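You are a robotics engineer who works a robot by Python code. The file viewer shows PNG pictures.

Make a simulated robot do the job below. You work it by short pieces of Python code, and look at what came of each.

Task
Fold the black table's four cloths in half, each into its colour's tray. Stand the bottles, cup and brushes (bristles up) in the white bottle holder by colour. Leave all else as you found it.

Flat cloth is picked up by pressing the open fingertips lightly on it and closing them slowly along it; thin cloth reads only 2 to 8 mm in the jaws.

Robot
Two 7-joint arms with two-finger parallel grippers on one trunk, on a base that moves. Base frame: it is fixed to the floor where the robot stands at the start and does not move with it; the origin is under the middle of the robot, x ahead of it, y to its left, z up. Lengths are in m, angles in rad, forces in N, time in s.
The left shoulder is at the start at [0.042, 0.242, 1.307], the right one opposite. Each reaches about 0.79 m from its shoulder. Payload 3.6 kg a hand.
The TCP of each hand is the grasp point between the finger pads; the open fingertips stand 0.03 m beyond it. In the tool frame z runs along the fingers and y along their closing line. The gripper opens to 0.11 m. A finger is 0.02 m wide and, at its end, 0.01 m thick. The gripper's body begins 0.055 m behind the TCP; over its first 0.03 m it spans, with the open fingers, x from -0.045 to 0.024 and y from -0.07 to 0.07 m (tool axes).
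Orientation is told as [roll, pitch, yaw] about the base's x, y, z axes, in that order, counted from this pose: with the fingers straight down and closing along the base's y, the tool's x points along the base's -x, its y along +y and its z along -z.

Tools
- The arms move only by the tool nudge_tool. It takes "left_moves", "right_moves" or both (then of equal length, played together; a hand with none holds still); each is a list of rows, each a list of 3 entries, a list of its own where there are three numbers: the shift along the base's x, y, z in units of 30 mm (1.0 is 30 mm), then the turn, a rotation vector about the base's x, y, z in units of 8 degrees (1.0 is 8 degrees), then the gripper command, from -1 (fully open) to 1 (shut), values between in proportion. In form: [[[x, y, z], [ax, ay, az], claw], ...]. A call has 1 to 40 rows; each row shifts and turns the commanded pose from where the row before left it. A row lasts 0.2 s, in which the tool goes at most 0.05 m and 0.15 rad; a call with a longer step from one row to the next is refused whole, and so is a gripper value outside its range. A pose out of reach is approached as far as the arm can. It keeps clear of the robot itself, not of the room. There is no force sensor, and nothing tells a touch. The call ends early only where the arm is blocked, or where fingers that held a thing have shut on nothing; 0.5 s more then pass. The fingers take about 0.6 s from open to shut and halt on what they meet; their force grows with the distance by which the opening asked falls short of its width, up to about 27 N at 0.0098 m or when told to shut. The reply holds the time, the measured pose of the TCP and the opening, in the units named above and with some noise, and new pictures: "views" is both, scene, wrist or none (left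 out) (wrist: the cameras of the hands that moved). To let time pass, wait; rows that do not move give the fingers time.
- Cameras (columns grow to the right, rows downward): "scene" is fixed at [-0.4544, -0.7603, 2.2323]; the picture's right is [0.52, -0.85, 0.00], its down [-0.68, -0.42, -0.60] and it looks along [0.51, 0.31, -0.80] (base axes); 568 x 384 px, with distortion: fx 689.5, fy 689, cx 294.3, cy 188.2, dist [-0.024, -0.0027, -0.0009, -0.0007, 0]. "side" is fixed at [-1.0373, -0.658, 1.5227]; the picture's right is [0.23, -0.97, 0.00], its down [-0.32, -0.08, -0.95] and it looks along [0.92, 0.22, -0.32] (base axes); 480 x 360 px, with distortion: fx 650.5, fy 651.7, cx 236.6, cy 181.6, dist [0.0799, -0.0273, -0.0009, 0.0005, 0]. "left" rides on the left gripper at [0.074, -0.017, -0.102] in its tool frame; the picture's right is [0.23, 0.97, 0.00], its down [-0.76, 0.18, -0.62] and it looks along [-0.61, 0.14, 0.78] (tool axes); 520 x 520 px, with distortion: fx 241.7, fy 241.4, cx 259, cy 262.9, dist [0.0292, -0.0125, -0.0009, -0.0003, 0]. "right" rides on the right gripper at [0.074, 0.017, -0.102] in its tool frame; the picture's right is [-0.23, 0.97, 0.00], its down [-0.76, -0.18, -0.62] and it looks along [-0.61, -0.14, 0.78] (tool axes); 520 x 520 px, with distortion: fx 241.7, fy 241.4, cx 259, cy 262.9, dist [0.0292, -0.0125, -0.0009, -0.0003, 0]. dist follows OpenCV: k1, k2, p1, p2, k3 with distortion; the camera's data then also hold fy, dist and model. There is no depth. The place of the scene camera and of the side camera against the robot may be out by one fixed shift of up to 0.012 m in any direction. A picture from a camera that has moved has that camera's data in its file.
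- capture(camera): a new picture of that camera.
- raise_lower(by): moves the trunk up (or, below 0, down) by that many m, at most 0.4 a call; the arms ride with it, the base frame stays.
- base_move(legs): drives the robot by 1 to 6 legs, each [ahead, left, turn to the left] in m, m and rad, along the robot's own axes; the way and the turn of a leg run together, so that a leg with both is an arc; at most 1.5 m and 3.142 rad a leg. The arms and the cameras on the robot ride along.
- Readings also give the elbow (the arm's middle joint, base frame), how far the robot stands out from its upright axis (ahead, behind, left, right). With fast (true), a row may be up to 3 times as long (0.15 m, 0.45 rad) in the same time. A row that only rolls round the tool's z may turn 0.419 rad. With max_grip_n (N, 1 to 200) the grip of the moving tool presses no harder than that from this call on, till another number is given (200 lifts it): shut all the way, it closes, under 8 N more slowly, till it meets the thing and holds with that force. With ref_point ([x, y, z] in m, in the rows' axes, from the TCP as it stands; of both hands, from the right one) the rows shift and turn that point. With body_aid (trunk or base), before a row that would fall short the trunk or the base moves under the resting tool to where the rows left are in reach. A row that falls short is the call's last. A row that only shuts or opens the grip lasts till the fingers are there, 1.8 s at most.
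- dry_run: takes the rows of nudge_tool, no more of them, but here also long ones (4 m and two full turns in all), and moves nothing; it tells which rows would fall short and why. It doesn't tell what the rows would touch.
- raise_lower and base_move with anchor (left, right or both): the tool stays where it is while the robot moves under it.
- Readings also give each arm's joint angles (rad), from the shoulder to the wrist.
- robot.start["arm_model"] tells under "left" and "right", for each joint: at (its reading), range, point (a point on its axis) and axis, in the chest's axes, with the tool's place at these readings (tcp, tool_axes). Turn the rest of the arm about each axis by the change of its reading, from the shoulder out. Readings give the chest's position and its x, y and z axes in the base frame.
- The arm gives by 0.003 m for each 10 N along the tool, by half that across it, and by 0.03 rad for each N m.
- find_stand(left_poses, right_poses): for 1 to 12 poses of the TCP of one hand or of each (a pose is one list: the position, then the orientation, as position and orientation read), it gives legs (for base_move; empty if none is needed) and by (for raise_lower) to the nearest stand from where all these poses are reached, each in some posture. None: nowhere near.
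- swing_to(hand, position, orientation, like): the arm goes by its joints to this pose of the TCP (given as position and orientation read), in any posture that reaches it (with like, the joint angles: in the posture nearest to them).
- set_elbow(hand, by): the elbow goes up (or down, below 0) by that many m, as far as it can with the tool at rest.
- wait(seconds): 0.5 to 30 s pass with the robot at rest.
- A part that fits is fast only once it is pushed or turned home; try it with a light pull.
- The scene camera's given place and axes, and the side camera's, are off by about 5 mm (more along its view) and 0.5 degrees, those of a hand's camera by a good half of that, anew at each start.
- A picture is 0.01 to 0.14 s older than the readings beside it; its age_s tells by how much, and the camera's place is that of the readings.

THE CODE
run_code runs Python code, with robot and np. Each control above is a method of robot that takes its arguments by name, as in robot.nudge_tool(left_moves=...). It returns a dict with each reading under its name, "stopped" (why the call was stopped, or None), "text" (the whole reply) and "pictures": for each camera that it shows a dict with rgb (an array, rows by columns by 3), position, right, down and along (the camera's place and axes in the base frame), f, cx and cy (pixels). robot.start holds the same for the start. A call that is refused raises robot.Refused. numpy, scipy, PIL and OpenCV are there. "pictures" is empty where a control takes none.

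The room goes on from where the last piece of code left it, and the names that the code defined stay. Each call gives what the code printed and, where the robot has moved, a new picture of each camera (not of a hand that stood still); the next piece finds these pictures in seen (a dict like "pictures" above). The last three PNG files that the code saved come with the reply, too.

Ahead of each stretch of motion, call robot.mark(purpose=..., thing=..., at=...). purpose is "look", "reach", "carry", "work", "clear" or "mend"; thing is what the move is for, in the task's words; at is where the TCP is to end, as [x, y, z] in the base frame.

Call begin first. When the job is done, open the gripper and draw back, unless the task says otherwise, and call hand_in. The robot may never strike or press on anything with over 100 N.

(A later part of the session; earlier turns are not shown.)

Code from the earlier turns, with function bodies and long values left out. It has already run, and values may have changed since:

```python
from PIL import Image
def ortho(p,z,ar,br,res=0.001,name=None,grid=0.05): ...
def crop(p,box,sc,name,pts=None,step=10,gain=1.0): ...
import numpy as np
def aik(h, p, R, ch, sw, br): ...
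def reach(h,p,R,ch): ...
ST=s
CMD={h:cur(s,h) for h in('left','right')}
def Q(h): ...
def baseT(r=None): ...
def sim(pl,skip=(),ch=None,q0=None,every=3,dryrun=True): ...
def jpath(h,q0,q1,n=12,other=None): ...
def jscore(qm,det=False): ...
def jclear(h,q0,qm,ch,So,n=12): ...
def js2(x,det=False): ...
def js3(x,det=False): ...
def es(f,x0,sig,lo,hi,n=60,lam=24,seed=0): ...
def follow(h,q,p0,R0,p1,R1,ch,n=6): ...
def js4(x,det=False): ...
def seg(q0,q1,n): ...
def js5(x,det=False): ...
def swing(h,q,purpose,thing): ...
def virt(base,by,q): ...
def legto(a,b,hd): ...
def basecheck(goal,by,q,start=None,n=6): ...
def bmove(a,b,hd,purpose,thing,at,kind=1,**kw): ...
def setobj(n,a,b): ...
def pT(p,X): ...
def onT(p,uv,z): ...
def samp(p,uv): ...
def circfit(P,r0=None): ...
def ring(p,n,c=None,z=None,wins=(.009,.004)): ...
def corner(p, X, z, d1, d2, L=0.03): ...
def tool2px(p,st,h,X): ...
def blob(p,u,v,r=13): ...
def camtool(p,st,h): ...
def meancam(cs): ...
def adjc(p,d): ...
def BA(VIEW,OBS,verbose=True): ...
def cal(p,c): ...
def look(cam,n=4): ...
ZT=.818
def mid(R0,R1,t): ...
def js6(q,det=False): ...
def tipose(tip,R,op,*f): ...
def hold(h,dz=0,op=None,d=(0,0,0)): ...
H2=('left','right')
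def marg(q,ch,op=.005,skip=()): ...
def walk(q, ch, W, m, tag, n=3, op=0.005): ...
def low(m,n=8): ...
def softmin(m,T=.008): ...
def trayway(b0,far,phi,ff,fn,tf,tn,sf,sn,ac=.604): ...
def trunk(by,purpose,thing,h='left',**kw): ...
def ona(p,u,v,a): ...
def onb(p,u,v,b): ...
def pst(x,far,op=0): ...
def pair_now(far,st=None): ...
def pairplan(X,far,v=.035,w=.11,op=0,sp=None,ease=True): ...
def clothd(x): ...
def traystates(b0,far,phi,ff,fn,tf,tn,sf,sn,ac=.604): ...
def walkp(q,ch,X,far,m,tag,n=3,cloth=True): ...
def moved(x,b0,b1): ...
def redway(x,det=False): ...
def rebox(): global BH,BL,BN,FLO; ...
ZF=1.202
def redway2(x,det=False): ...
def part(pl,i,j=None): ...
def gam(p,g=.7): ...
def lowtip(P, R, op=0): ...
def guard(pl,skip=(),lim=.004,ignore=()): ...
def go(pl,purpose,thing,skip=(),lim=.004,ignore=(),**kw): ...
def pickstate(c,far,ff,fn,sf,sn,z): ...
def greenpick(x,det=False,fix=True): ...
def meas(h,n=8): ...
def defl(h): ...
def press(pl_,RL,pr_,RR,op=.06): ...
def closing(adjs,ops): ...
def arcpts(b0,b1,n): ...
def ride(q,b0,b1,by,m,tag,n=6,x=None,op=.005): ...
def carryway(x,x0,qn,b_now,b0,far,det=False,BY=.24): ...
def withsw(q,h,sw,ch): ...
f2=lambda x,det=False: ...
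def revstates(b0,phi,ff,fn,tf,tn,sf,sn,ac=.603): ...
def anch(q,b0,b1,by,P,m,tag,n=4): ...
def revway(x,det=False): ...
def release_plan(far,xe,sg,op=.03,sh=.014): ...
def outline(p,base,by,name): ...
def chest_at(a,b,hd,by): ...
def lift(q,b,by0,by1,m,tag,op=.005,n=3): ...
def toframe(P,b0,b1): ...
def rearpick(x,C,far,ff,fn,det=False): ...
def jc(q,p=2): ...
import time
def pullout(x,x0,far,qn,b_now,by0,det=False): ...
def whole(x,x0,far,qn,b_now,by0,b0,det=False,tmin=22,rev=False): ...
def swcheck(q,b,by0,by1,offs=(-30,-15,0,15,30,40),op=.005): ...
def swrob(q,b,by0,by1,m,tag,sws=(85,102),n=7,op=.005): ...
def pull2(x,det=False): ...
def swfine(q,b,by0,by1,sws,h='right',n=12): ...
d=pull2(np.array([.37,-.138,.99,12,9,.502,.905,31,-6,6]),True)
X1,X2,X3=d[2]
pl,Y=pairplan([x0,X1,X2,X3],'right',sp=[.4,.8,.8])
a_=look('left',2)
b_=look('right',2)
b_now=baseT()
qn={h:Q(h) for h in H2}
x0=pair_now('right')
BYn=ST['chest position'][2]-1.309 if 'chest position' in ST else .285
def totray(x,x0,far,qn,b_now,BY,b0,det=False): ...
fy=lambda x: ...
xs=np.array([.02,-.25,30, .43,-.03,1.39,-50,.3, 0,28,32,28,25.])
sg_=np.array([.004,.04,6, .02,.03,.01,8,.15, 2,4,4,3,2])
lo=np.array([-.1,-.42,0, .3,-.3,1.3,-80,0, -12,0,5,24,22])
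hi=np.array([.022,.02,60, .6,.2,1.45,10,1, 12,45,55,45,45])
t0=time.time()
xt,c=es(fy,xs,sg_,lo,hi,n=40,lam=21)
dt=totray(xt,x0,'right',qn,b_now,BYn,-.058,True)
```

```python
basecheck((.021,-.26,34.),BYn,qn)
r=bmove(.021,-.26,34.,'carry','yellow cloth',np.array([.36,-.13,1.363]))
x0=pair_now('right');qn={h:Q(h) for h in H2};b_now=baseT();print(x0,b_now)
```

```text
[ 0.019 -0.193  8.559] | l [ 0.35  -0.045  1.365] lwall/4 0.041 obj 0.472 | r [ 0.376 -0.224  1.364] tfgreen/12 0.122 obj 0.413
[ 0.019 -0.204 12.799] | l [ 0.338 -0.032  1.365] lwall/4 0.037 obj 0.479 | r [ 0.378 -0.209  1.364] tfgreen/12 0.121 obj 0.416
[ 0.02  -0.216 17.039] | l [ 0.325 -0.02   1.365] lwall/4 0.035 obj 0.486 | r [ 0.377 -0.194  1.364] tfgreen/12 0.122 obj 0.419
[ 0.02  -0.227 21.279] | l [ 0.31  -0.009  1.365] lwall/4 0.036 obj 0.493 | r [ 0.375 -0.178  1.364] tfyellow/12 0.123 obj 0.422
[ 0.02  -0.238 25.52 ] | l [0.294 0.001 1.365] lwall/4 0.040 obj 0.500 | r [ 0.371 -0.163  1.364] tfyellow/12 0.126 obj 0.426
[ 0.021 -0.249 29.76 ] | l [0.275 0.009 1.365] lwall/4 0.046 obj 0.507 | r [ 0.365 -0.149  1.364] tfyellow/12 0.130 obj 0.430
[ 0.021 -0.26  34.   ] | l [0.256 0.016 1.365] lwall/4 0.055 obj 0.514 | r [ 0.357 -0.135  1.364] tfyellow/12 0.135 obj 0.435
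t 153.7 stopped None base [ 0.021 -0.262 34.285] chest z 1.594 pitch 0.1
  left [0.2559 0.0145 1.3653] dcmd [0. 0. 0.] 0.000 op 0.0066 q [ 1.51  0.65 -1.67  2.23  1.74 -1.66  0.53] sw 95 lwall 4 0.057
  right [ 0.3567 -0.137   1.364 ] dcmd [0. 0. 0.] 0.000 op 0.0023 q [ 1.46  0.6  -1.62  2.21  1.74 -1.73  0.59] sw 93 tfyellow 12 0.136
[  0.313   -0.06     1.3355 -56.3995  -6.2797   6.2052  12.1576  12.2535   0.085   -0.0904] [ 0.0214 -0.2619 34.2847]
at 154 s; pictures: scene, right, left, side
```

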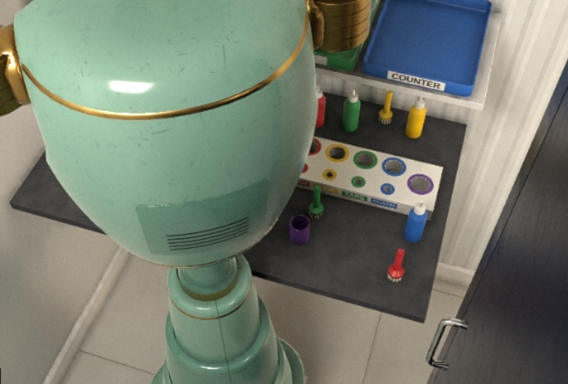

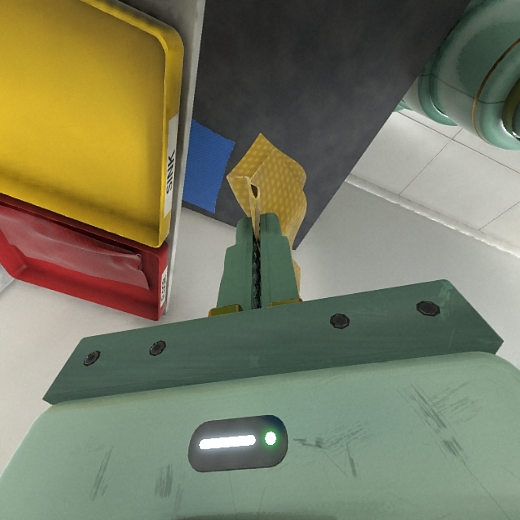

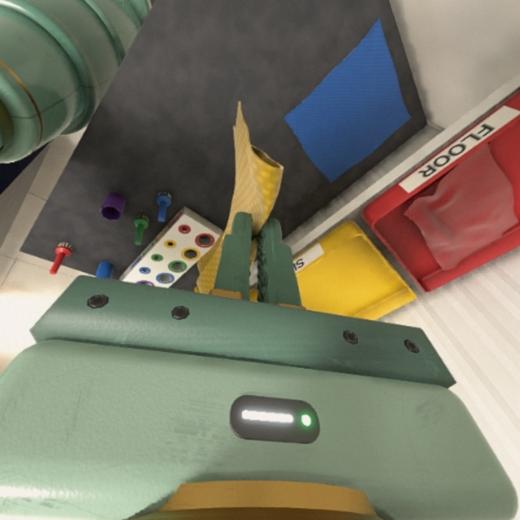

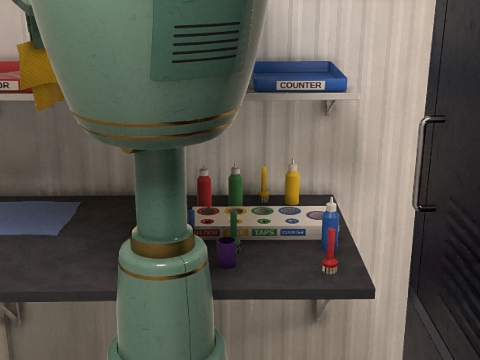

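```python
D34=look('side',10);L34=look('left',6);R34=look('right',6)
crop(gam(D34),(0,10,100,130),8,'a.png',step=10)
crop(gam(L34),(170,80,330,320),4,'b.png',step=20)
crop(gam(R34),(180,110,340,350),4,'c.png',step=20)
for h in H2:
    p,R=CMD[h];tip=p+.03*R[:,2];print(h,tip,pT(D34,tip))
```

```text
left [0.263  0.0153 1.3362] [[37.6073 44.6989]]
right [ 0.3601 -0.1308  1.3348] [[114.5153  40.6615]]
at 155 s; pictures: a.png, b.png, c.png
```

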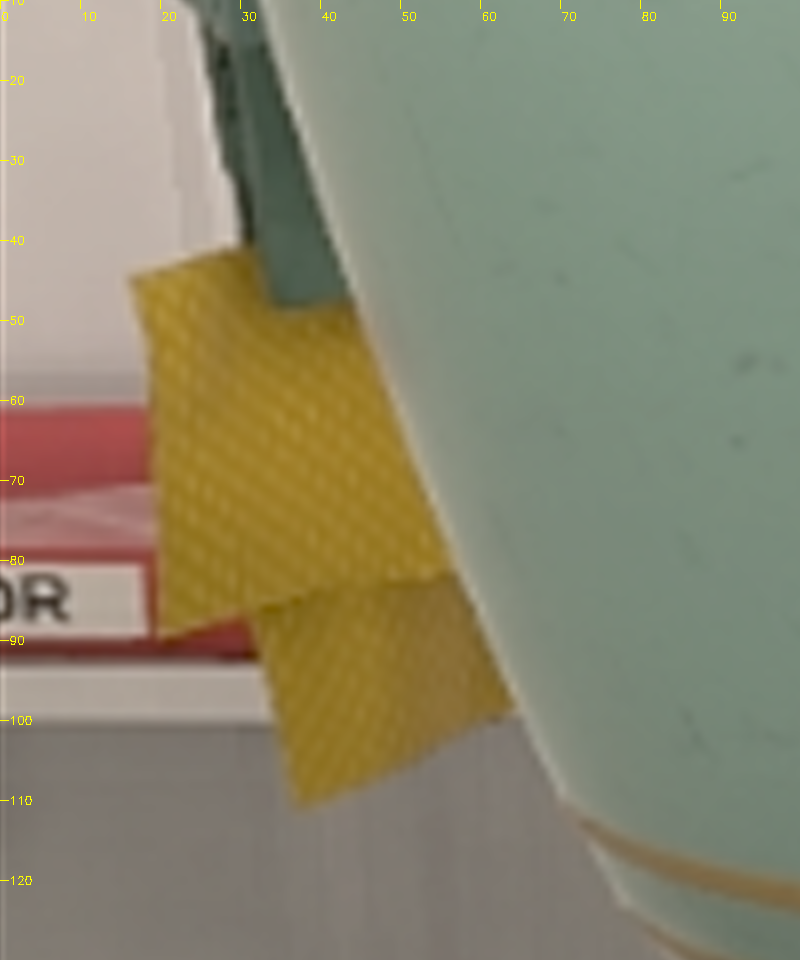

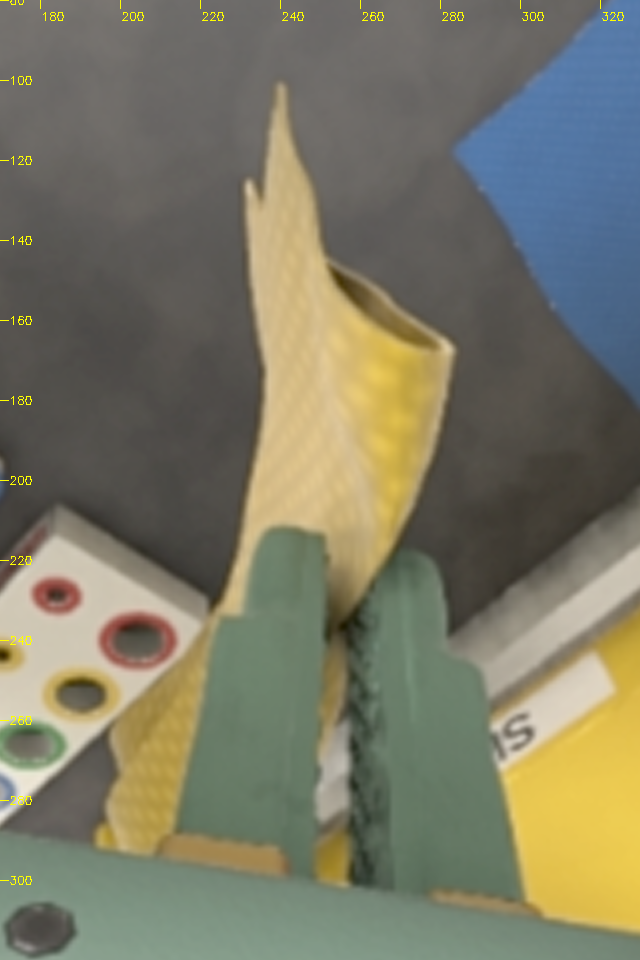

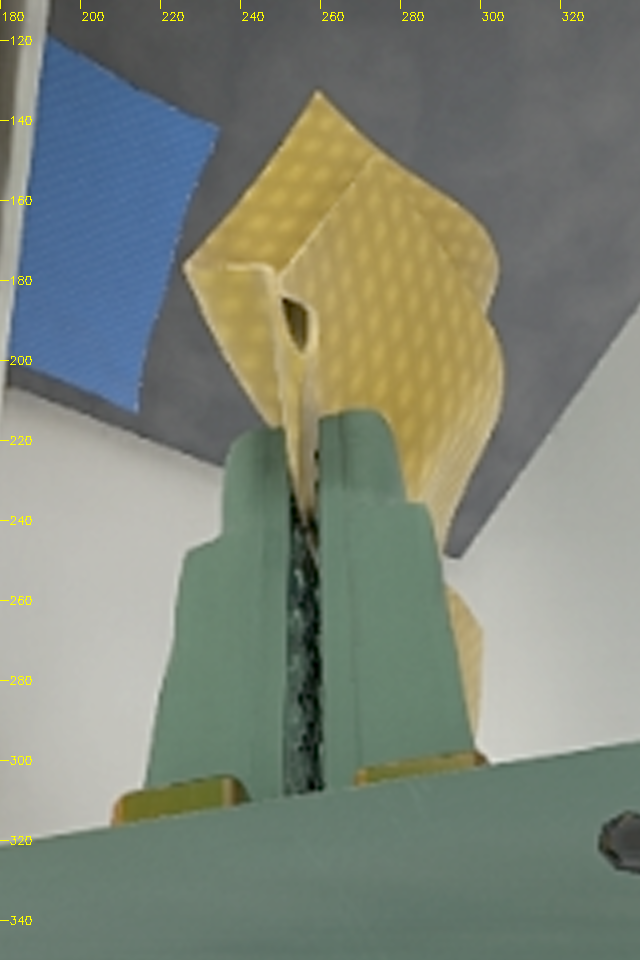

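```python
xt2=xt.copy();xt2[:3]=b_now;xt2[3:7]=.45,-.04,1.405,-42;xt2[7]=.35
dt=totray(xt2,x0,'right',qn,b_now,BYn,-.058,True);print(dt[1])
y,xm,T=dt[2:5]
pl,Y=pairplan([x0,xm,T[0]],'right',sp=[.9,.8]);print(np.round(Y[:,:8],3));print([round(float(clothd(y_)),3) for y_ in Y])
pl2,Y2=pairplan([x0,xm]+T,'right',sp=[.9,.8,.7,.55,.5]);guard(pl2);sim(pl2)
```

```text
{'Elhand': 0.02, 'Erhand': 0.024, 'Erstr': 0.025, 'Eljm': 0.029, 'Dcloth': 0.038, 'Cljm': 0.042, 'Drstr': 0.044, 'Crjm': 0.045, 'Ccol': 0.046, 'Drhand': 0.05, 'Clarm': 0.052, 'Dlarm': 0.058, 'Dljm': 0.061, 'Drjm': 0.068}
[[  0.322  -0.059   1.342 -55.797  -5.617   6.865  12.178  12.252]
 [  0.341  -0.056   1.355 -54.388  -4.194   8.283  12.222  12.248]
 [  0.368  -0.053   1.372 -52.086  -2.114  10.354  12.287  12.243]
 [  0.394  -0.049   1.387 -49.472   0.021  12.481  12.353  12.238]
 [  0.418  -0.045   1.398 -46.579   2.214  14.666  12.421  12.232]
 [  0.441  -0.042   1.404 -43.437   4.469  16.912  12.491  12.227]
 [  0.462  -0.038   1.405 -40.049   6.785  19.219  12.563  12.221]
 [  0.482  -0.034   1.405 -36.294   9.152  21.578  12.637  12.215]
 [  0.502  -0.031   1.404 -32.166  11.57   23.987  12.712  12.209]
 [  0.522  -0.027   1.403 -27.68   14.041  26.447  12.789  12.203]
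 [  0.54   -0.023   1.401 -22.848  16.564  28.961  12.867  12.197]
 [  0.558  -0.019   1.397 -17.682  19.142  31.529  12.947  12.19 ]
 [  0.574  -0.016   1.393 -12.196  21.774  34.151  13.029  12.184]
 [  0.589  -0.012   1.386  -6.402  24.463  36.83   13.112  12.177]
 [  0.6    -0.009   1.38   -2.171  26.38   38.739  13.172  12.173]
 [  0.604  -0.008   1.377  -0.127  27.293  39.648  13.2    12.17 ]]
[0.052, 0.035, 0.013, 0.023, 0.033, 0.042, 0.04, 0.042, 0.04, 0.038, 0.039, 0.038, 0.029, 0.021, 0.016, 0.015]
N 28 [('l:tfyellow', (0.008, 27)), ('r:tryellow', (0.0117, 27)), ('l:tryellow', (0.0156, 27)), ('r:tlgreen', (0.0197, 27)), ('l:jm', (0.0199, 27)), ('l:tfgreen', (0.0249, 27))] {'left': [1.14, -0.2, -1.8, 1.16, 0.8, -1.39, 1.41], 'right': [1.12, 0.57, -1.46, 1.15, 1.09, -0.93, -1.37]}
 0 |l e0.000 jm0.31 rc0.32 sw 94 lwall/4 0.058 bb#t/11 0.517 ch0.13 |r e0.000 jm0.33 rc0.33 sw 92 tfyellow/12 0.135 bb#t/25 0.442 ch0.13 pair 0.103
 3 |l e0.000 jm0.51 rc0.37 sw 90 lwall/4 0.069 bb#t/11 0.550 ch0.19 |r e0.000 jm0.58 rc0.39 sw 89 tfyellow/25 0.150 bb#t/25 0.497 ch0.21 pair 0.104
 6 |l e0.000 jm0.69 rc0.41 sw 87 lwall/4 0.083 bb#t/11 0.567 ch0.21 |r e0.000 jm0.88 rc0.45 sw 87 tfyellow/24 0.174 Rb#t/25 0.504 ch0.21 pair 0.102
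 9 |l e0.000 jm0.76 rc0.44 sw 87 lwall/4 0.104 bb#t/12 0.560 ch0.19 |r e0.000 jm0.80 rc0.52 sw 83 back/55 0.112 Rb#t/25 0.501 ch0.20 pair 0.100
12 |l e0.000 jm0.61 rc0.46 sw 89 lwall/4 0.140 Rb#t/12 0.536 ch0.17 |r e0.000 jm0.67 rc0.56 sw 80 back/55 0.053 Rb#t/24 0.507 ch0.18 pair 0.088
15 |l e0.000 jm0.56 rc0.48 sw 91 tfyellow/12 0.132 Rb#t/12 0.517 ch0.16 |r e0.000 jm0.57 rc0.58 sw 79 back/55 0.038 Rb#t/24 0.502 ch0.17 pair 0.083
18 |l e0.000 jm0.54 rc0.49 sw 97 tfyellow/12 0.073 Rb#t/12 0.475 ch0.15 |r e0.000 jm0.56 rc0.58 sw 81 back/55 0.038 Rb#t/49 0.456 ch0.16 pair 0.083
21 |l e0.000 jm0.41 rc0.50 sw101 tfyellow/12 0.044 Rb#t/12 0.419 ch0.13 |r e0.000 jm0.76 rc0.56 sw 83 back/55 0.038 Rb#t/49 0.396 ch0.18 pair 0.082
24 |l e0.000 jm0.29 rc0.52 sw105 tfyellow/16 0.020 Rb#t/12 0.372 ch0.10 |r e0.000 jm0.89 rc0.54 sw 84 tryellow/49 0.036 Rb#t/49 0.347 ch0.19 pair 0.082
27 |l e0.000 jm0.20 rc0.53 sw108 tfyellow/18 0.008 Rb#t/12 0.342 ch0.08 |r e0.000 jm0.97 rc0.53 sw 84 tryellow/49 0.012 Rb#t/49 0.317 ch0.19 pair 0.082
N 28 {'left': array([ 1.14, -0.2 , -1.8 ,  1.16,  0.8 , -1.39,  1.41]), 'right': array([ 1.12,  0.57, -1.46,  1.15,  1.09, -0.93, -1.37])}
DRY: every row is in reach
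at 155 s; pictures: scene, side
```

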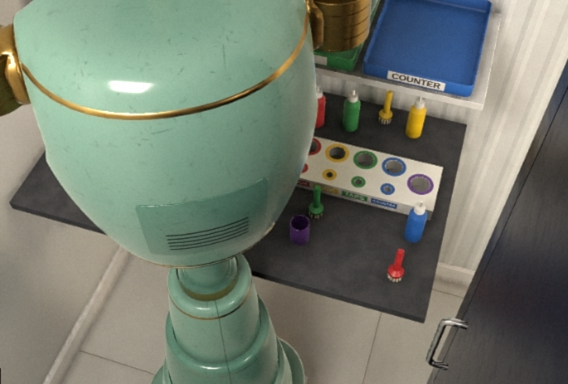

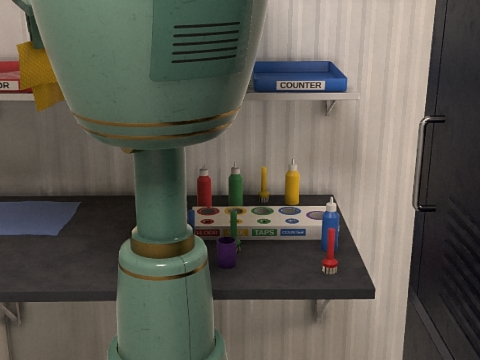

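```python
T=traystates(-.058,'right',0,26,36,24,21,x0[8],x0[9])
xm=x0+(T[0]-x0)*.33;xm[:4]=.435,-.042,1.412,-44
T[0][2]=1.38
pl2,Y2=pairplan([x0,xm]+T,'right',sp=[.9,.8,.7,.55,.5]);guard(pl2)
pl,Y=pairplan([x0,xm,T[0]],'right',sp=[.9,.8]);print([round(float(clothd(y_)),3) for y_ in Y])
r=go(pl,'carry','yellow cloth')
L35=look('left',4);R35=look('right',4)
Image.fromarray(np.hstack([gam(L35)['rgb'],gam(R35)['rgb']])).resize((1560,780),Image.BICUBIC).save('w.png')
```

```text
N 28 [('l:tfyellow', (0.0109, 27)), ('r:tryellow', (0.0132, 27)), ('l:jm', (0.0168, 27)), ('l:tryellow', (0.0183, 27)), ('r:tlgreen', (0.0205, 27)), ('l:tfgreen', (0.0264, 27))] {'left': [1.18, -0.23, -1.83, 1.11, 0.92, -1.38, 1.39], 'right': [1.12, 0.56, -1.43, 1.14, 1.13, -0.93, -1.43]}
[0.053, 0.038, 0.021, 0.03, 0.043, 0.048, 0.047, 0.047, 0.048, 0.044, 0.043, 0.045, 0.034, 0.025, 0.019, 0.017]
N 16 [('l:jm', (0.031, 0)), ('r:jm', (0.0329, 0)), ('r:back', (0.0341, 15)), ('r:ik', (0.0487, 14)), ('l:ik', (0.0496, 13)), ('l:lwall', (0.0581, 0))] {'left': [1.49, 0.13, -1.6, 1.47, 1.32, -1.44, 1.23], 'right': [1.46, 0.19, -1.37, 0.75, 1.45, -1.46, -1.48]}
t 159.1 stopped None base [ 0.021 -0.262 34.285] chest z 1.594 pitch 0.1
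  left [ 0.496 -0.012  1.404] dcmd [-0.   0.8  0.2] 0.004 op 0.0023 q [ 1.49  0.13 -1.6   1.48  1.32 -1.44  1.23] sw 92 tfyellow 12 0.145
  right [ 0.6759 -0.0139  1.406 ] dcmd [ 0.   0.3 -0.3] 0.002 op 0.0023 q [ 1.46  0.19 -1.38  0.76  1.45 -1.46 -1.46] sw 79 back 55 0.035
at 160 s; pictures: scene, right, left, side, w.png
```

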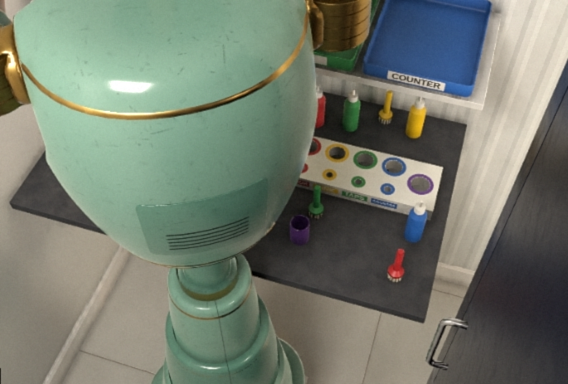

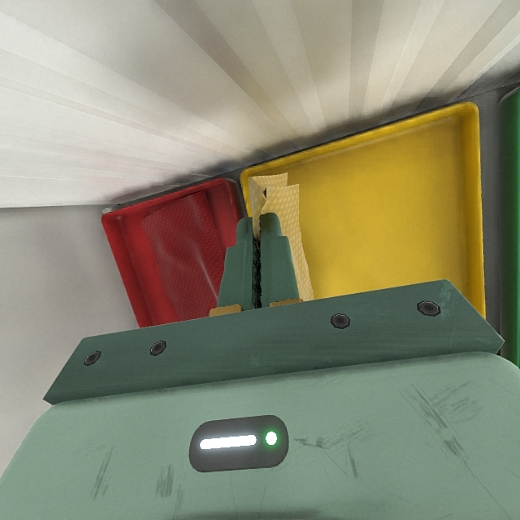

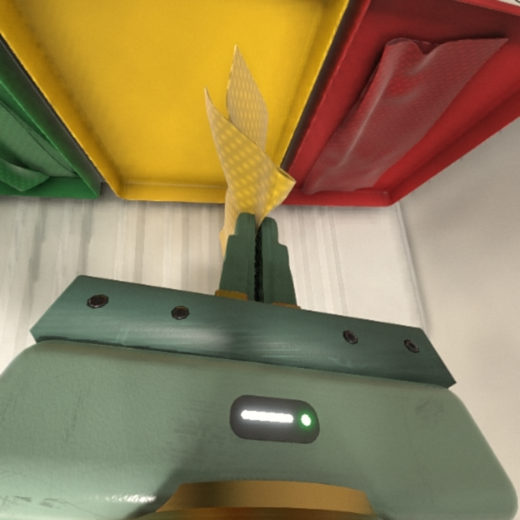

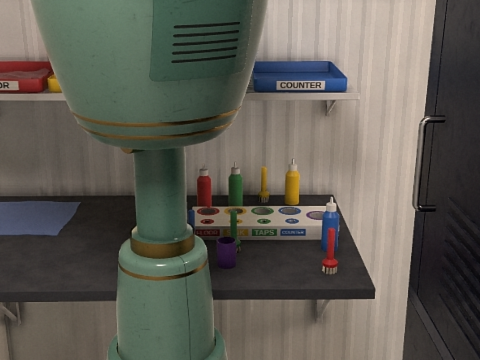

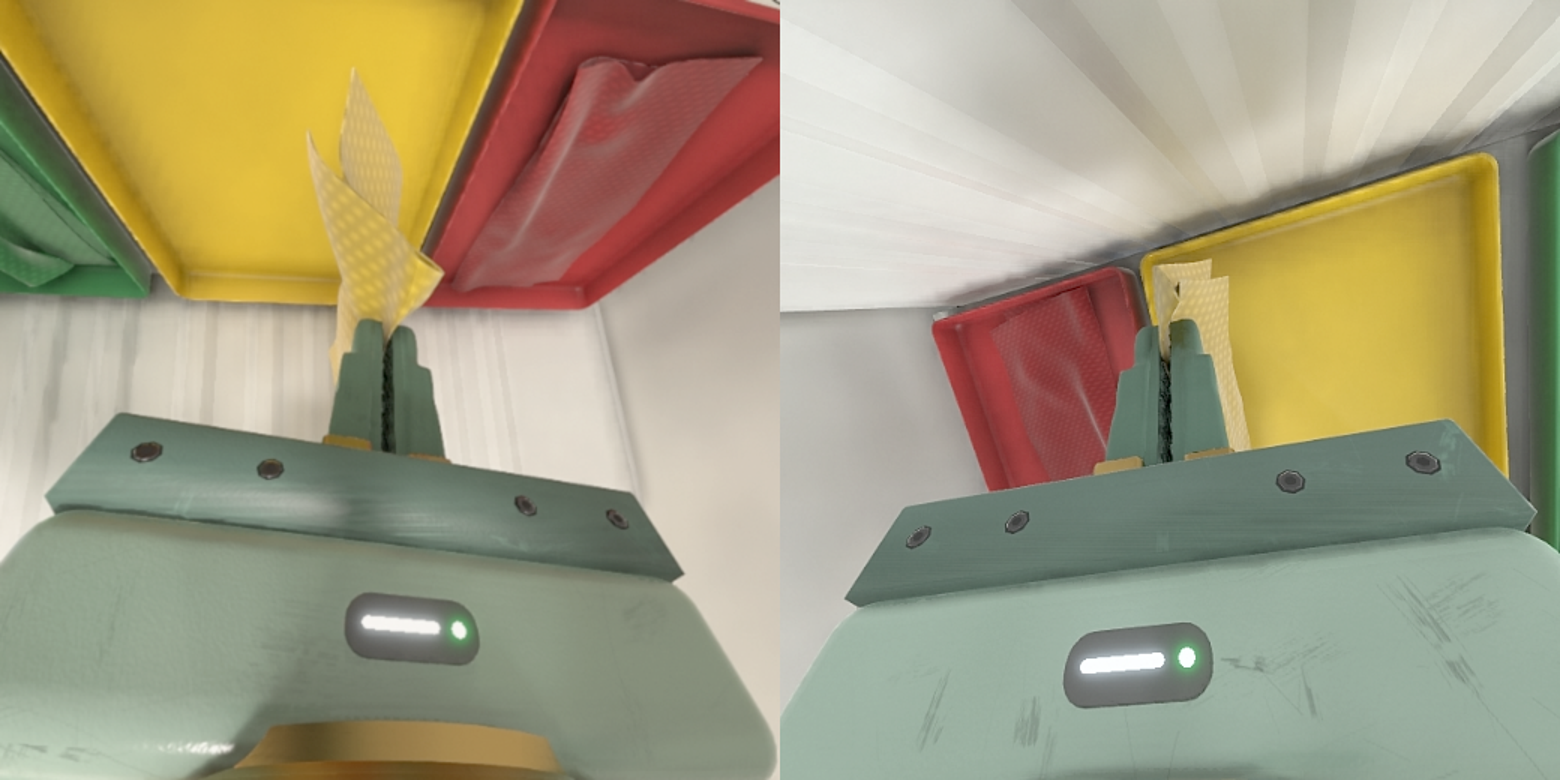

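```python
crop(gam(L35,.9),(180,30,330,290),4,'a.png',step=20)
crop(gam(R35,.9),(200,150,340,320),5,'b.png',step=20)
print(pair_now('right'))
for nm,p,uv in (('Lshort',L35,(206,89)),('Llong',L35,(236,45)),('Rshort',R35,(299,184)),('Rlong',R35,(288,174))):
    print(nm,[np.round(onT(p,uv,z),3) for z in (1.25,1.27,1.29)])
```

```text
[ 0.604  -0.008   1.38    0.     26.     36.     13.2    11.55    0.085  -0.0904]
Lshort [array([[ 0.535, -0.036,  1.25 ]]), array([[ 0.518, -0.036,  1.27 ]]), array([[ 0.501, -0.036,  1.29 ]])]
Llong [array([[ 0.5  , -0.015,  1.25 ]]), array([[ 0.486, -0.017,  1.27 ]]), array([[ 0.473, -0.02 ,  1.29 ]])]
Rshort [array([[ 0.718, -0.016,  1.25 ]]), array([[ 0.717, -0.019,  1.27 ]]), array([[ 0.715, -0.022,  1.29 ]])]
Rlong [array([[ 0.731, -0.006,  1.25 ]]), array([[ 0.729, -0.01 ,  1.27 ]]), array([[ 0.726, -0.014,  1.29 ]])]
at 160 s; pictures: a.png, b.png
```

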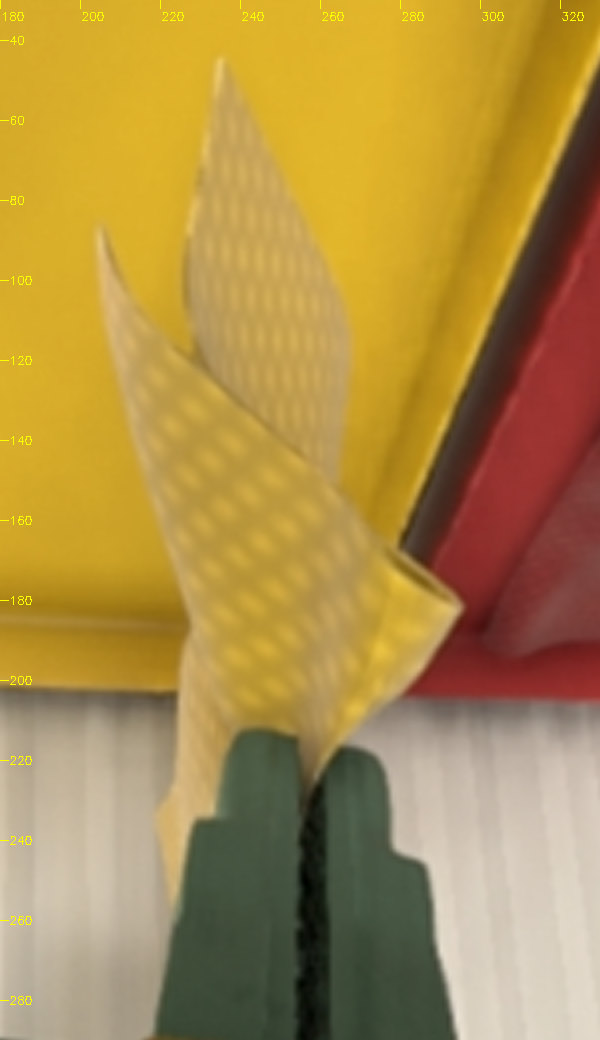

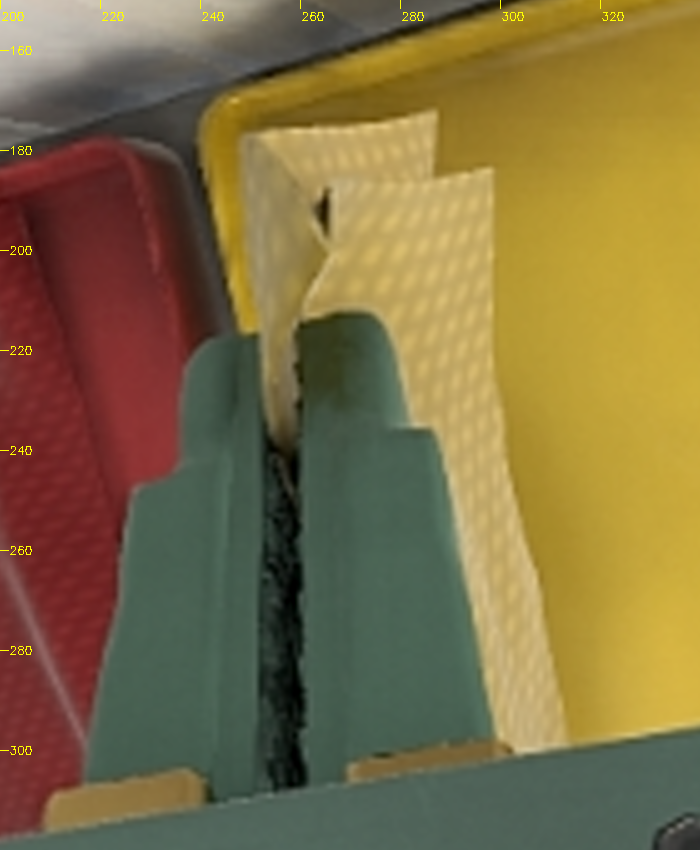

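```python
x0=pair_now('right');b0=-.058
def lay(x0,b0,pts,ff,fn,tf,tn,ac=.603,phi=0):
    X=[x0]
    for off,h,k in pts:
        x=x0.copy();x[:4]=ac,b0+off,ZF+h,phi;x[4:8]=x0[4:8]+(np.array([ff,fn,tf,tn])-x0[4:8])*k;X.append(x)
    return X
pts=[(.085,.136,.2),(.067,.094,.45),(.017,.069,.7),(-.03,.036,.9),(-.055,.0125,1)]
for prm in ((26,36,20,17),(26,36,20,13),(26,38,20,15),(28,36,22,10)):
    X=lay(x0,b0,pts,*prm);pl,Y=pairplan(X,'right',sp=[.6,.5,.55,.5,.4]);guard(pl)
print(np.round(Y[:,:8],3))
```

```text
N 16 [('l:tfyellow', (0.0108, 15)), ('l:jm', (0.0182, 15)), ('r:tryellow', (0.0194, 15)), ('r:tlgreen', (0.0221, 15)), ('r:jm', (0.0229, 3)), ('l:tryellow', (0.0237, 15))] {'left': [1.17, -0.22, -1.8, 1.14, 0.93, -1.35, 1.39], 'right': [1.15, 0.57, -1.48, 1.15, 1.17, -1.01, -1.4]}
N 16 [('l:tfyellow', (0.0114, 15)), ('r:tryellow', (0.0194, 15)), ('l:jm', (0.0218, 15)), ('r:tlgreen', (0.0221, 15)), ('r:jm', (0.0229, 3)), ('l:tryellow', (0.0277, 15))] {'left': [1.17, -0.18, -1.77, 1.16, 0.93, -1.3, 1.38], 'right': [1.15, 0.57, -1.48, 1.15, 1.17, -1.01, -1.4]}
N 16 [('l:tfyellow', (0.0096, 15)), ('r:tryellow', (0.0194, 15)), ('l:jm', (0.0218, 15)), ('r:tlgreen', (0.0221, 15)), ('r:jm', (0.0228, 3)), ('l:tryellow', (0.0245, 15))] {'left': [1.16, -0.18, -1.78, 1.18, 0.87, -1.32, 1.41], 'right': [1.15, 0.57, -1.48, 1.15, 1.17, -1.01, -1.4]}
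N 17 [('l:tfyellow', (0.0118, 16)), ('r:tryellow', (0.0151, 16)), ('r:tlgreen', (0.0174, 16)), ('l:jm', (0.0244, 16)), ('l:tryellow', (0.0307, 16)), ('r:jm', (0.032, 3))] {'left': [1.16, -0.16, -1.75, 1.18, 0.94, -1.26, 1.36], 'right': [1.14, 0.59, -1.49, 1.19, 1.09, -0.96, -1.33]}
[[ 0.604 -0.001  1.375  0.    26.043 36.    13.387 11.517]
 [ 0.603  0.012  1.364  0.    26.137 36.    13.803 11.444]
 [ 0.603  0.024  1.349  0.    26.282 36.    14.44  11.332]
 [ 0.603  0.027  1.334  0.    26.437 36.    15.124 11.211]
 [ 0.603  0.023  1.318  0.    26.612 36.    15.891 11.076]
 [ 0.603  0.015  1.303  0.    26.793 36.    16.69  10.935]
 [ 0.603  0.005  1.292  0.    26.964 36.    17.44  10.803]
 [ 0.603 -0.01   1.284  0.    27.13  36.    18.173 10.674]
 [ 0.603 -0.028  1.277  0.    27.288 36.    18.867 10.552]
 [ 0.603 -0.044  1.269  0.    27.427 36.    19.478 10.444]
 [ 0.603 -0.058  1.26   0.    27.551 36.    20.026 10.348]
 [ 0.603 -0.072  1.251  0.    27.665 36.    20.526 10.26 ]
 [ 0.603 -0.084  1.241  0.    27.766 36.    20.971 10.181]
 [ 0.603 -0.095  1.232  0.    27.854 36.    21.359 10.113]
 [ 0.603 -0.104  1.223  0.    27.932 36.    21.701 10.053]
 [ 0.603 -0.11   1.217  0.    27.98  36.    21.911 10.016]
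 [ 0.603 -0.113  1.214  0.    28.    36.    22.    10.   ]]
at 160 s; pictures: none, as the robot has not moved
```

```python
pts=[(.081,.136,.5),(.065,.094,.7),(.016,.069,.8),(-.031,.036,.95),(-.056,.0125,1)]
X=lay(x0,b0,pts,27,36,21,14);pl,Y=pairplan(X,'right',sp=[.6,.5,.55,.5,.4]);guard(pl);sim(pl,every=2)
```

```text
N 16 [('l:tfyellow', (0.0113, 15)), ('r:tryellow', (0.0175, 15)), ('r:tlgreen', (0.0193, 15)), ('l:jm', (0.0206, 15)), ('l:tryellow', (0.0267, 15)), ('l:tfgreen', (0.0318, 15))] {'left': [1.17, -0.2, -1.78, 1.15, 0.93, -1.31, 1.38], 'right': [1.14, 0.58, -1.48, 1.18, 1.13, -0.99, -1.37]}
 0 |l e0.000 jm0.54 rc0.48 sw 92 tfyellow/12 0.139 Rb#t/12 0.524 ch0.16 |r e0.000 jm0.57 rc0.58 sw 79 back/55 0.034 Rb#t/24 0.509 ch0.17 pair 0.080
 2 |l e0.000 jm0.57 rc0.49 sw 93 tlyellow/25 0.111 Rb#t/12 0.516 ch0.17 |r e0.000 jm0.48 rc0.59 sw 79 back/55 0.036 Rb#t/24 0.500 ch0.15 pair 0.079
 4 |l e0.000 jm0.55 rc0.49 sw 96 tlyellow/25 0.080 Rb#t/12 0.488 ch0.16 |r e0.000 jm0.51 rc0.59 sw 81 back/55 0.037 Rb#t/49 0.470 ch0.15 pair 0.078
 6 |l e0.000 jm0.50 rc0.50 sw 98 tfyellow/12 0.060 Rb#t/12 0.457 ch0.15 |r e0.000 jm0.61 rc0.58 sw 82 back/55 0.037 Rb#t/49 0.437 ch0.16 pair 0.077
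 8 |l e0.000 jm0.42 rc0.50 sw 99 tfyellow/12 0.048 Rb#t/12 0.423 ch0.13 |r e0.000 jm0.77 rc0.56 sw 84 back/55 0.037 Rb#t/24 0.403 ch0.18 pair 0.077
10 |l e0.000 jm0.34 rc0.51 sw102 tfyellow/14 0.036 Rb#t/12 0.391 ch0.12 |r e0.000 jm0.87 rc0.54 sw 84 back/55 0.038 Rb#t/24 0.370 ch0.19 pair 0.077
12 |l e0.000 jm0.27 rc0.52 sw104 tfyellow/16 0.023 Rb#t/12 0.362 ch0.10 |r e0.000 jm0.94 rc0.54 sw 85 tryellow/49 0.036 Rb#t/24 0.340 ch0.19 pair 0.076
14 |l e0.000 jm0.22 rc0.53 sw105 tfyellow/18 0.013 Rb#t/12 0.341 ch0.09 |r e0.000 jm0.98 rc0.53 sw 85 tryellow/49 0.020 Rb#t/24 0.317 ch0.19 pair 0.076
15 |l e0.000 jm0.21 rc0.53 sw106 tfyellow/18 0.011 Rb#t/12 0.338 ch0.09 |r e0.000 jm0.98 rc0.53 sw 86 tryellow/49 0.017 Rb#t/24 0.313 ch0.19 pair 0.076
N 16 {'left': array([ 1.17, -0.2 , -1.78,  1.15,  0.93, -1.31,  1.38]), 'right': array([ 1.14,  0.58, -1.48,  1.18,  1.13, -0.99, -1.37])}
DRY: every row is in reach
at 160 s; pictures: scene, side
```

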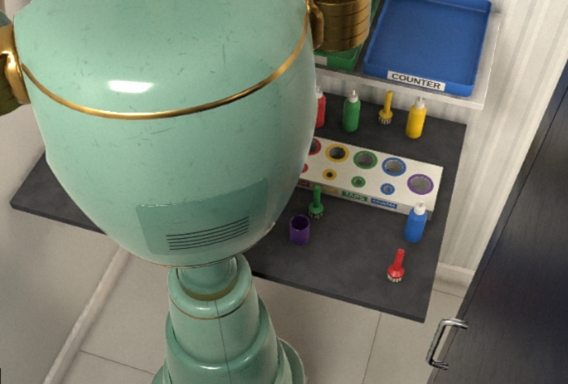

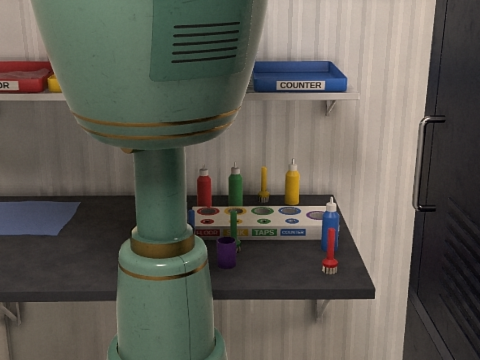

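```python
r=go(pl,'work','yellow cloth')
L36=look('left',4);R36=look('right',4)
Image.fromarray(np.hstack([gam(L36,.9)['rgb'],gam(R36,.9)['rgb']])).resize((1560,780),Image.BICUBIC).save('w.png')
for h in H2:print(defl(h))
```

```text
N 16 [('l:tfyellow', (0.0113, 15)), ('r:tryellow', (0.0175, 15)), ('r:tlgreen', (0.0193, 15)), ('l:jm', (0.0206, 15)), ('l:tryellow', (0.0267, 15)), ('l:tfgreen', (0.0318, 15))] {'left': [1.17, -0.2, -1.78, 1.15, 0.93, -1.31, 1.38], 'right': [1.14, 0.58, -1.48, 1.18, 1.13, -0.99, -1.37]}
t 163.0 stopped None base [ 0.021 -0.262 34.285] chest z 1.595 pitch 0.1
  left [ 0.4947 -0.1192  1.2383] dcmd [-0.3  0.7  0.3] 0.006 op 0.0023 q [ 1.16 -0.19 -1.76  1.16  0.92 -1.32  1.37] sw 104 tfyellow 18 0.011
  right [ 0.6746 -0.123   1.2395] dcmd [0.2 0.6 0. ] 0.004 op 0.0023 q [ 1.14  0.58 -1.46  1.18  1.12 -1.   -1.37] sw 85 tryellow 49 0.018
(array([0.1989, 1.098 , 0.6996]), array([-3.7438,  1.7446, -2.9559]))
(array([0.1659, 0.867 , 0.2627]), array([-5.1936, -1.3406,  0.5798]))
at 163 s; pictures: scene, right, left, side, w.png
```

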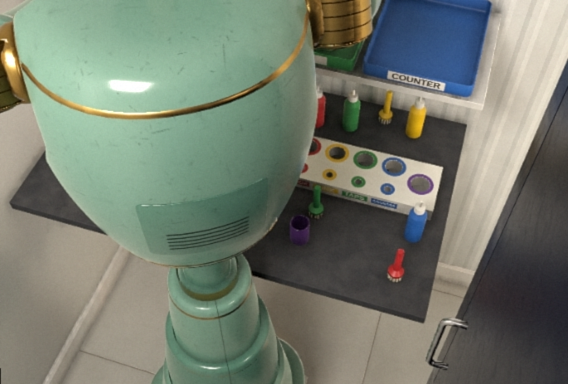

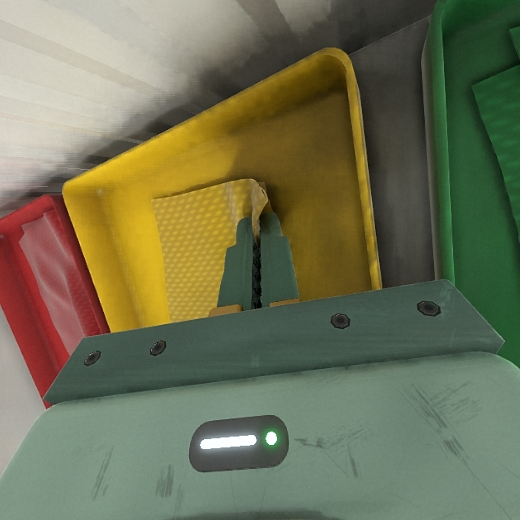

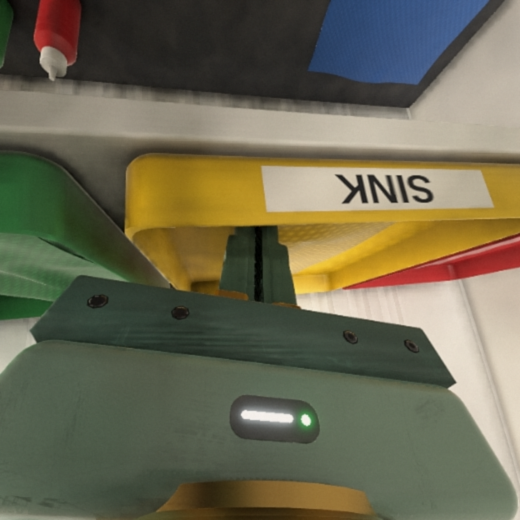

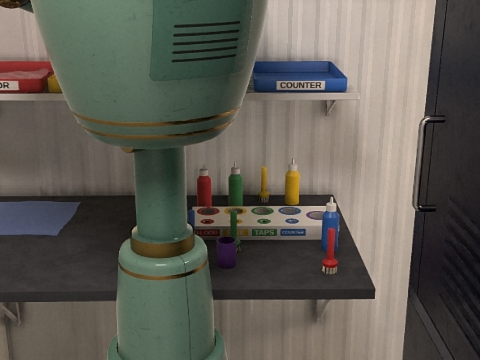

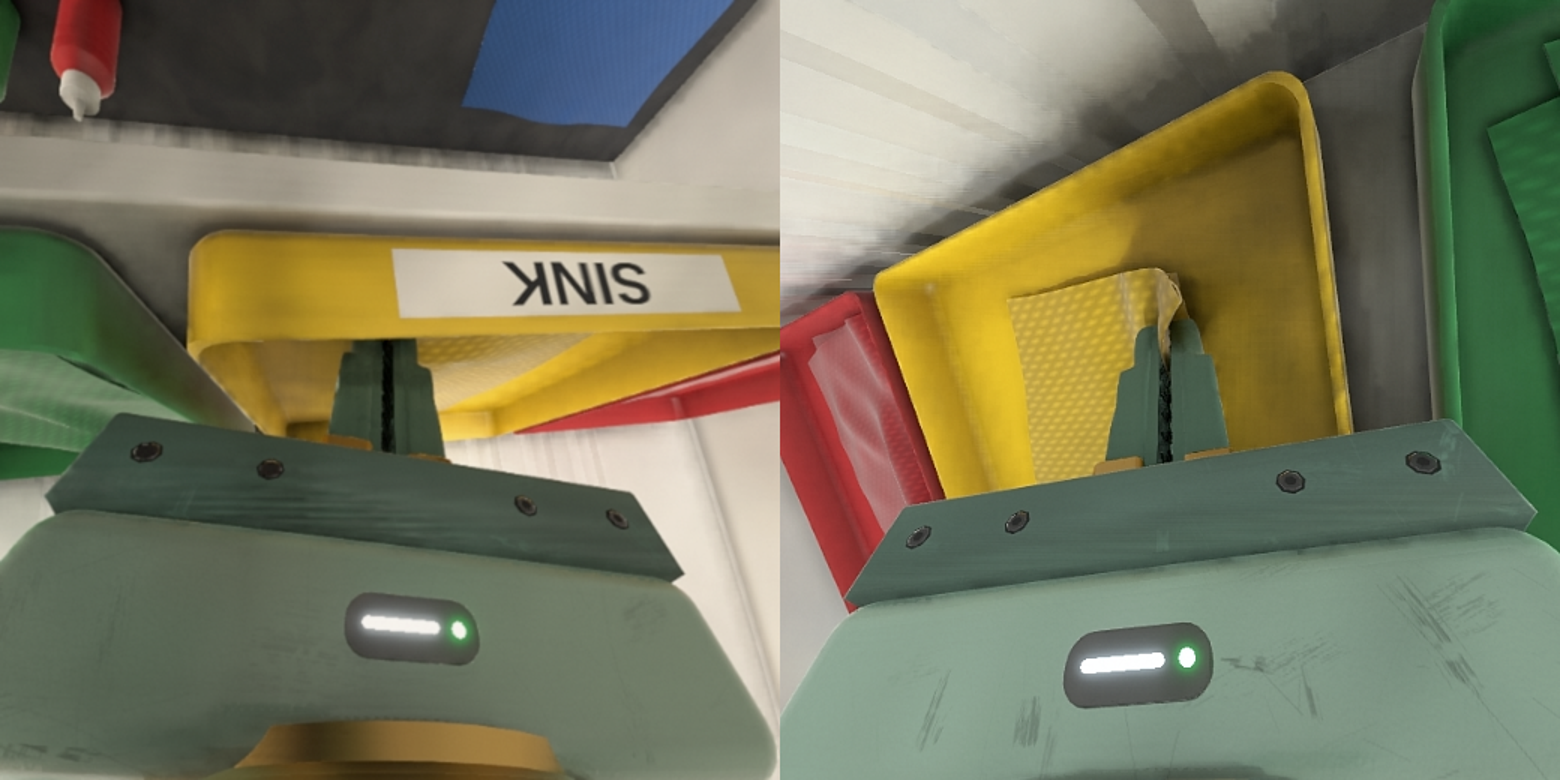

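```python
im1=ortho(gam(L34),.818,(.40,.76),(.0,.36),.0006,None,.05);im2=ortho(gam(D34),.818,(.40,.76),(.0,.36),.0006,None,.05)
Image.fromarray(np.hstack([im1,im2])).save('a.png')
BC=np.array([.565,.189])
def stat(x,det=False):
    ab,bb,hd,by,ff,fn,sl,sr=x;ch=chest_at(ab,bb,hd,by);xq=pickstate(BC,'left',ff,fn,.088,-.088,ZT+.003);P=pst(xq,'left');q={}
    for h,p,s in zip(H2,P,(sl,sr)):
        q[h]=aik(h,p[0],p[1],ch,np.radians(s),-1)
        if q[h] is None: return (1+reach(h,p[0],p[1],ch),None,None) if det else 1+reach(h,p[0],p[1],ch)
    m=marg(q,ch,.076);c=-softmin(m)
    return (c,low(m,10),q) if det else c
for x0_ in ([.02,-.05,10,-.07,25,20,40,70],[.02,-.08,30,-.07,30,20,40,70],[.02,.0,-10,-.07,25,20,20,70]):
    xs_,c=es(stat,x0_,[.004,.04,8,.01,5,8,15,15],[-.1,-.42,-40,-.085,5,-10,-30,-30],[.022,.02,60,.05,45,45,120,120],n=40,lam=21);print(xs_,stat(xs_,True))
```

```text
[ 0.022  -0.0482  7.6355 -0.085  29.9059 36.3674 24.8993 61.8104] (np.float64(-0.04183718902027879), {'lhand': 0.053, 'rstr': 0.057, 'pair': 0.057, 'rhand': 0.06, 'lstr': 0.062, 'larm': 0.062, 'ljm': 0.064, 'rjm': 0.068, 'rarm': 0.079, 'lchest': 0.096}, {'left': array([ 0.8634,  0.024 , -0.4678,  0.9645,  0.5928, -2.1984, -0.6358]), 'right': array([ 1.0341,  0.0531, -1.1086,  0.921 ,  1.6116, -1.1806, -0.5192])})
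[ 0.0219 -0.0452  8.1117 -0.0847 28.9363 35.3496 24.4884 68.5403] (np.float64(-0.04147988440759195), {'lhand': 0.05, 'pair': 0.059, 'rstr': 0.059, 'lstr': 0.06, 'larm': 0.061, 'ljm': 0.062, 'rhand': 0.063, 'rjm': 0.074, 'rarm': 0.086, 'lchest': 0.094}, {'left': array([ 0.8711,  0.0114, -0.4645,  0.9512,  0.5941, -2.187 , -0.6452]), 'right': array([ 1.0795,  0.0895, -1.2164,  0.9433,  1.6718, -1.1336, -0.4941])})
[ 0.022  -0.0527  8.1092 -0.085  31.4437 37.6437 25.8283 66.4945] (np.float64(-0.04163986963220212), {'pair': 0.054, 'rhand': 0.057, 'rstr': 0.057, 'lhand': 0.058, 'lstr': 0.058, 'ljm': 0.063, 'larm': 0.067, 'rjm': 0.072, 'rarm': 0.082, 'lchest': 0.095}, {'left': array([ 0.8742,  0.0165, -0.486 ,  0.9368,  0.5665, -2.1803, -0.6407]), 'right': array([ 1.0599,  0.076 , -1.1832,  0.9247,  1.6737, -1.1111, -0.5405])})
at 163 s; pictures: a.png
```

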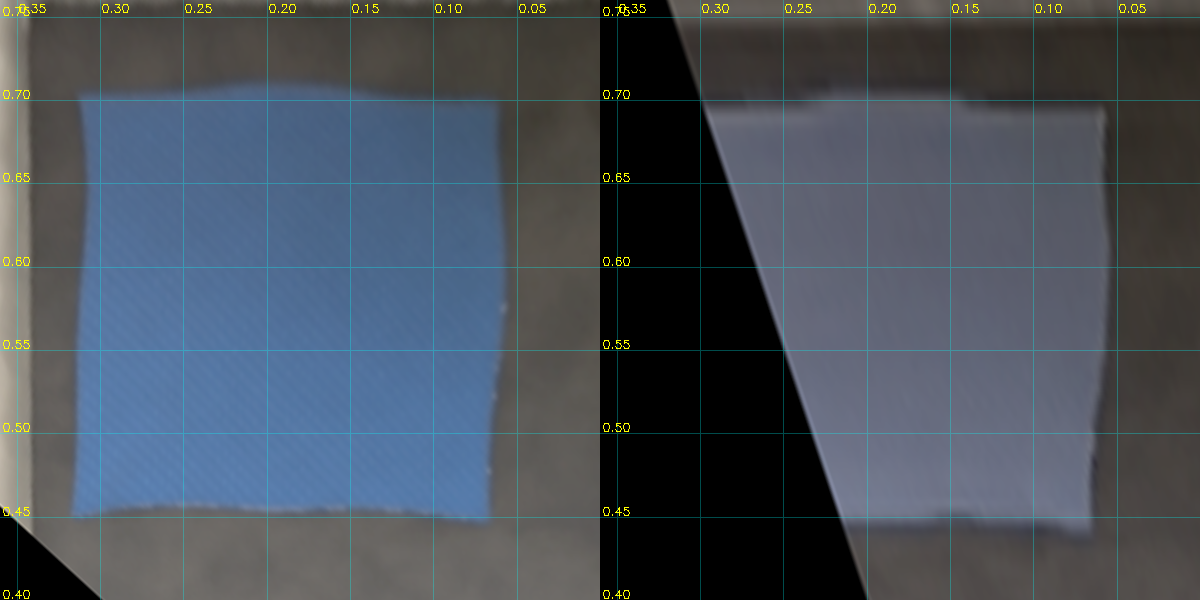

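```python
BC=np.array([.568,.185])
for bmax,fmax in ((-.12,35),(-.15,38),(-.18,40),(-.2,45)):
    xs_,c=es(stat,[.02,bmax,12,-.08,33,35,70,70],[.004,.02,6,.01,4,4,10,10],[-.1,-.42,-40,-.085,5,-10,60,40],[.022,bmax,60,.05,fmax,fmax,120,120],n=40,lam=21);print(xs_,stat(xs_,True)[1:])
import dis
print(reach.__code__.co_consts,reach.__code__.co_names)
dis.dis(marg) if False else None
```

```text
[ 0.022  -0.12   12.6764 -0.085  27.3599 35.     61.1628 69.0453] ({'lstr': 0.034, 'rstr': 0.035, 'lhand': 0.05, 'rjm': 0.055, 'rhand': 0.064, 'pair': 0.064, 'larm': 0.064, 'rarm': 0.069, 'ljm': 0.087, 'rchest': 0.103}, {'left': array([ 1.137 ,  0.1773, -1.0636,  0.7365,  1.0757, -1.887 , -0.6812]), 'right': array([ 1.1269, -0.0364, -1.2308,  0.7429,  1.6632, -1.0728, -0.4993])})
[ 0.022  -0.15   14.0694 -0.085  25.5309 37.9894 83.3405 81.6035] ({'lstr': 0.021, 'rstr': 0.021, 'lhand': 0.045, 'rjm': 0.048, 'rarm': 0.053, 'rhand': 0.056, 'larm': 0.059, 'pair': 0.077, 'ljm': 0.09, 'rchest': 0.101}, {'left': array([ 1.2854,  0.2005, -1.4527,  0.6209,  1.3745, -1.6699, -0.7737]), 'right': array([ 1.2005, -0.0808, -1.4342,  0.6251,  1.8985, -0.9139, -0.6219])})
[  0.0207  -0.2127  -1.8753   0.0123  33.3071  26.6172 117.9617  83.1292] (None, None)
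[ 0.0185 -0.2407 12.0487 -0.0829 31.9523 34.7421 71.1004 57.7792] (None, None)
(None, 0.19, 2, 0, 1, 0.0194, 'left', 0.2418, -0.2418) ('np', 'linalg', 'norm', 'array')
at 163 s; pictures: none, as the robot has not moved
```

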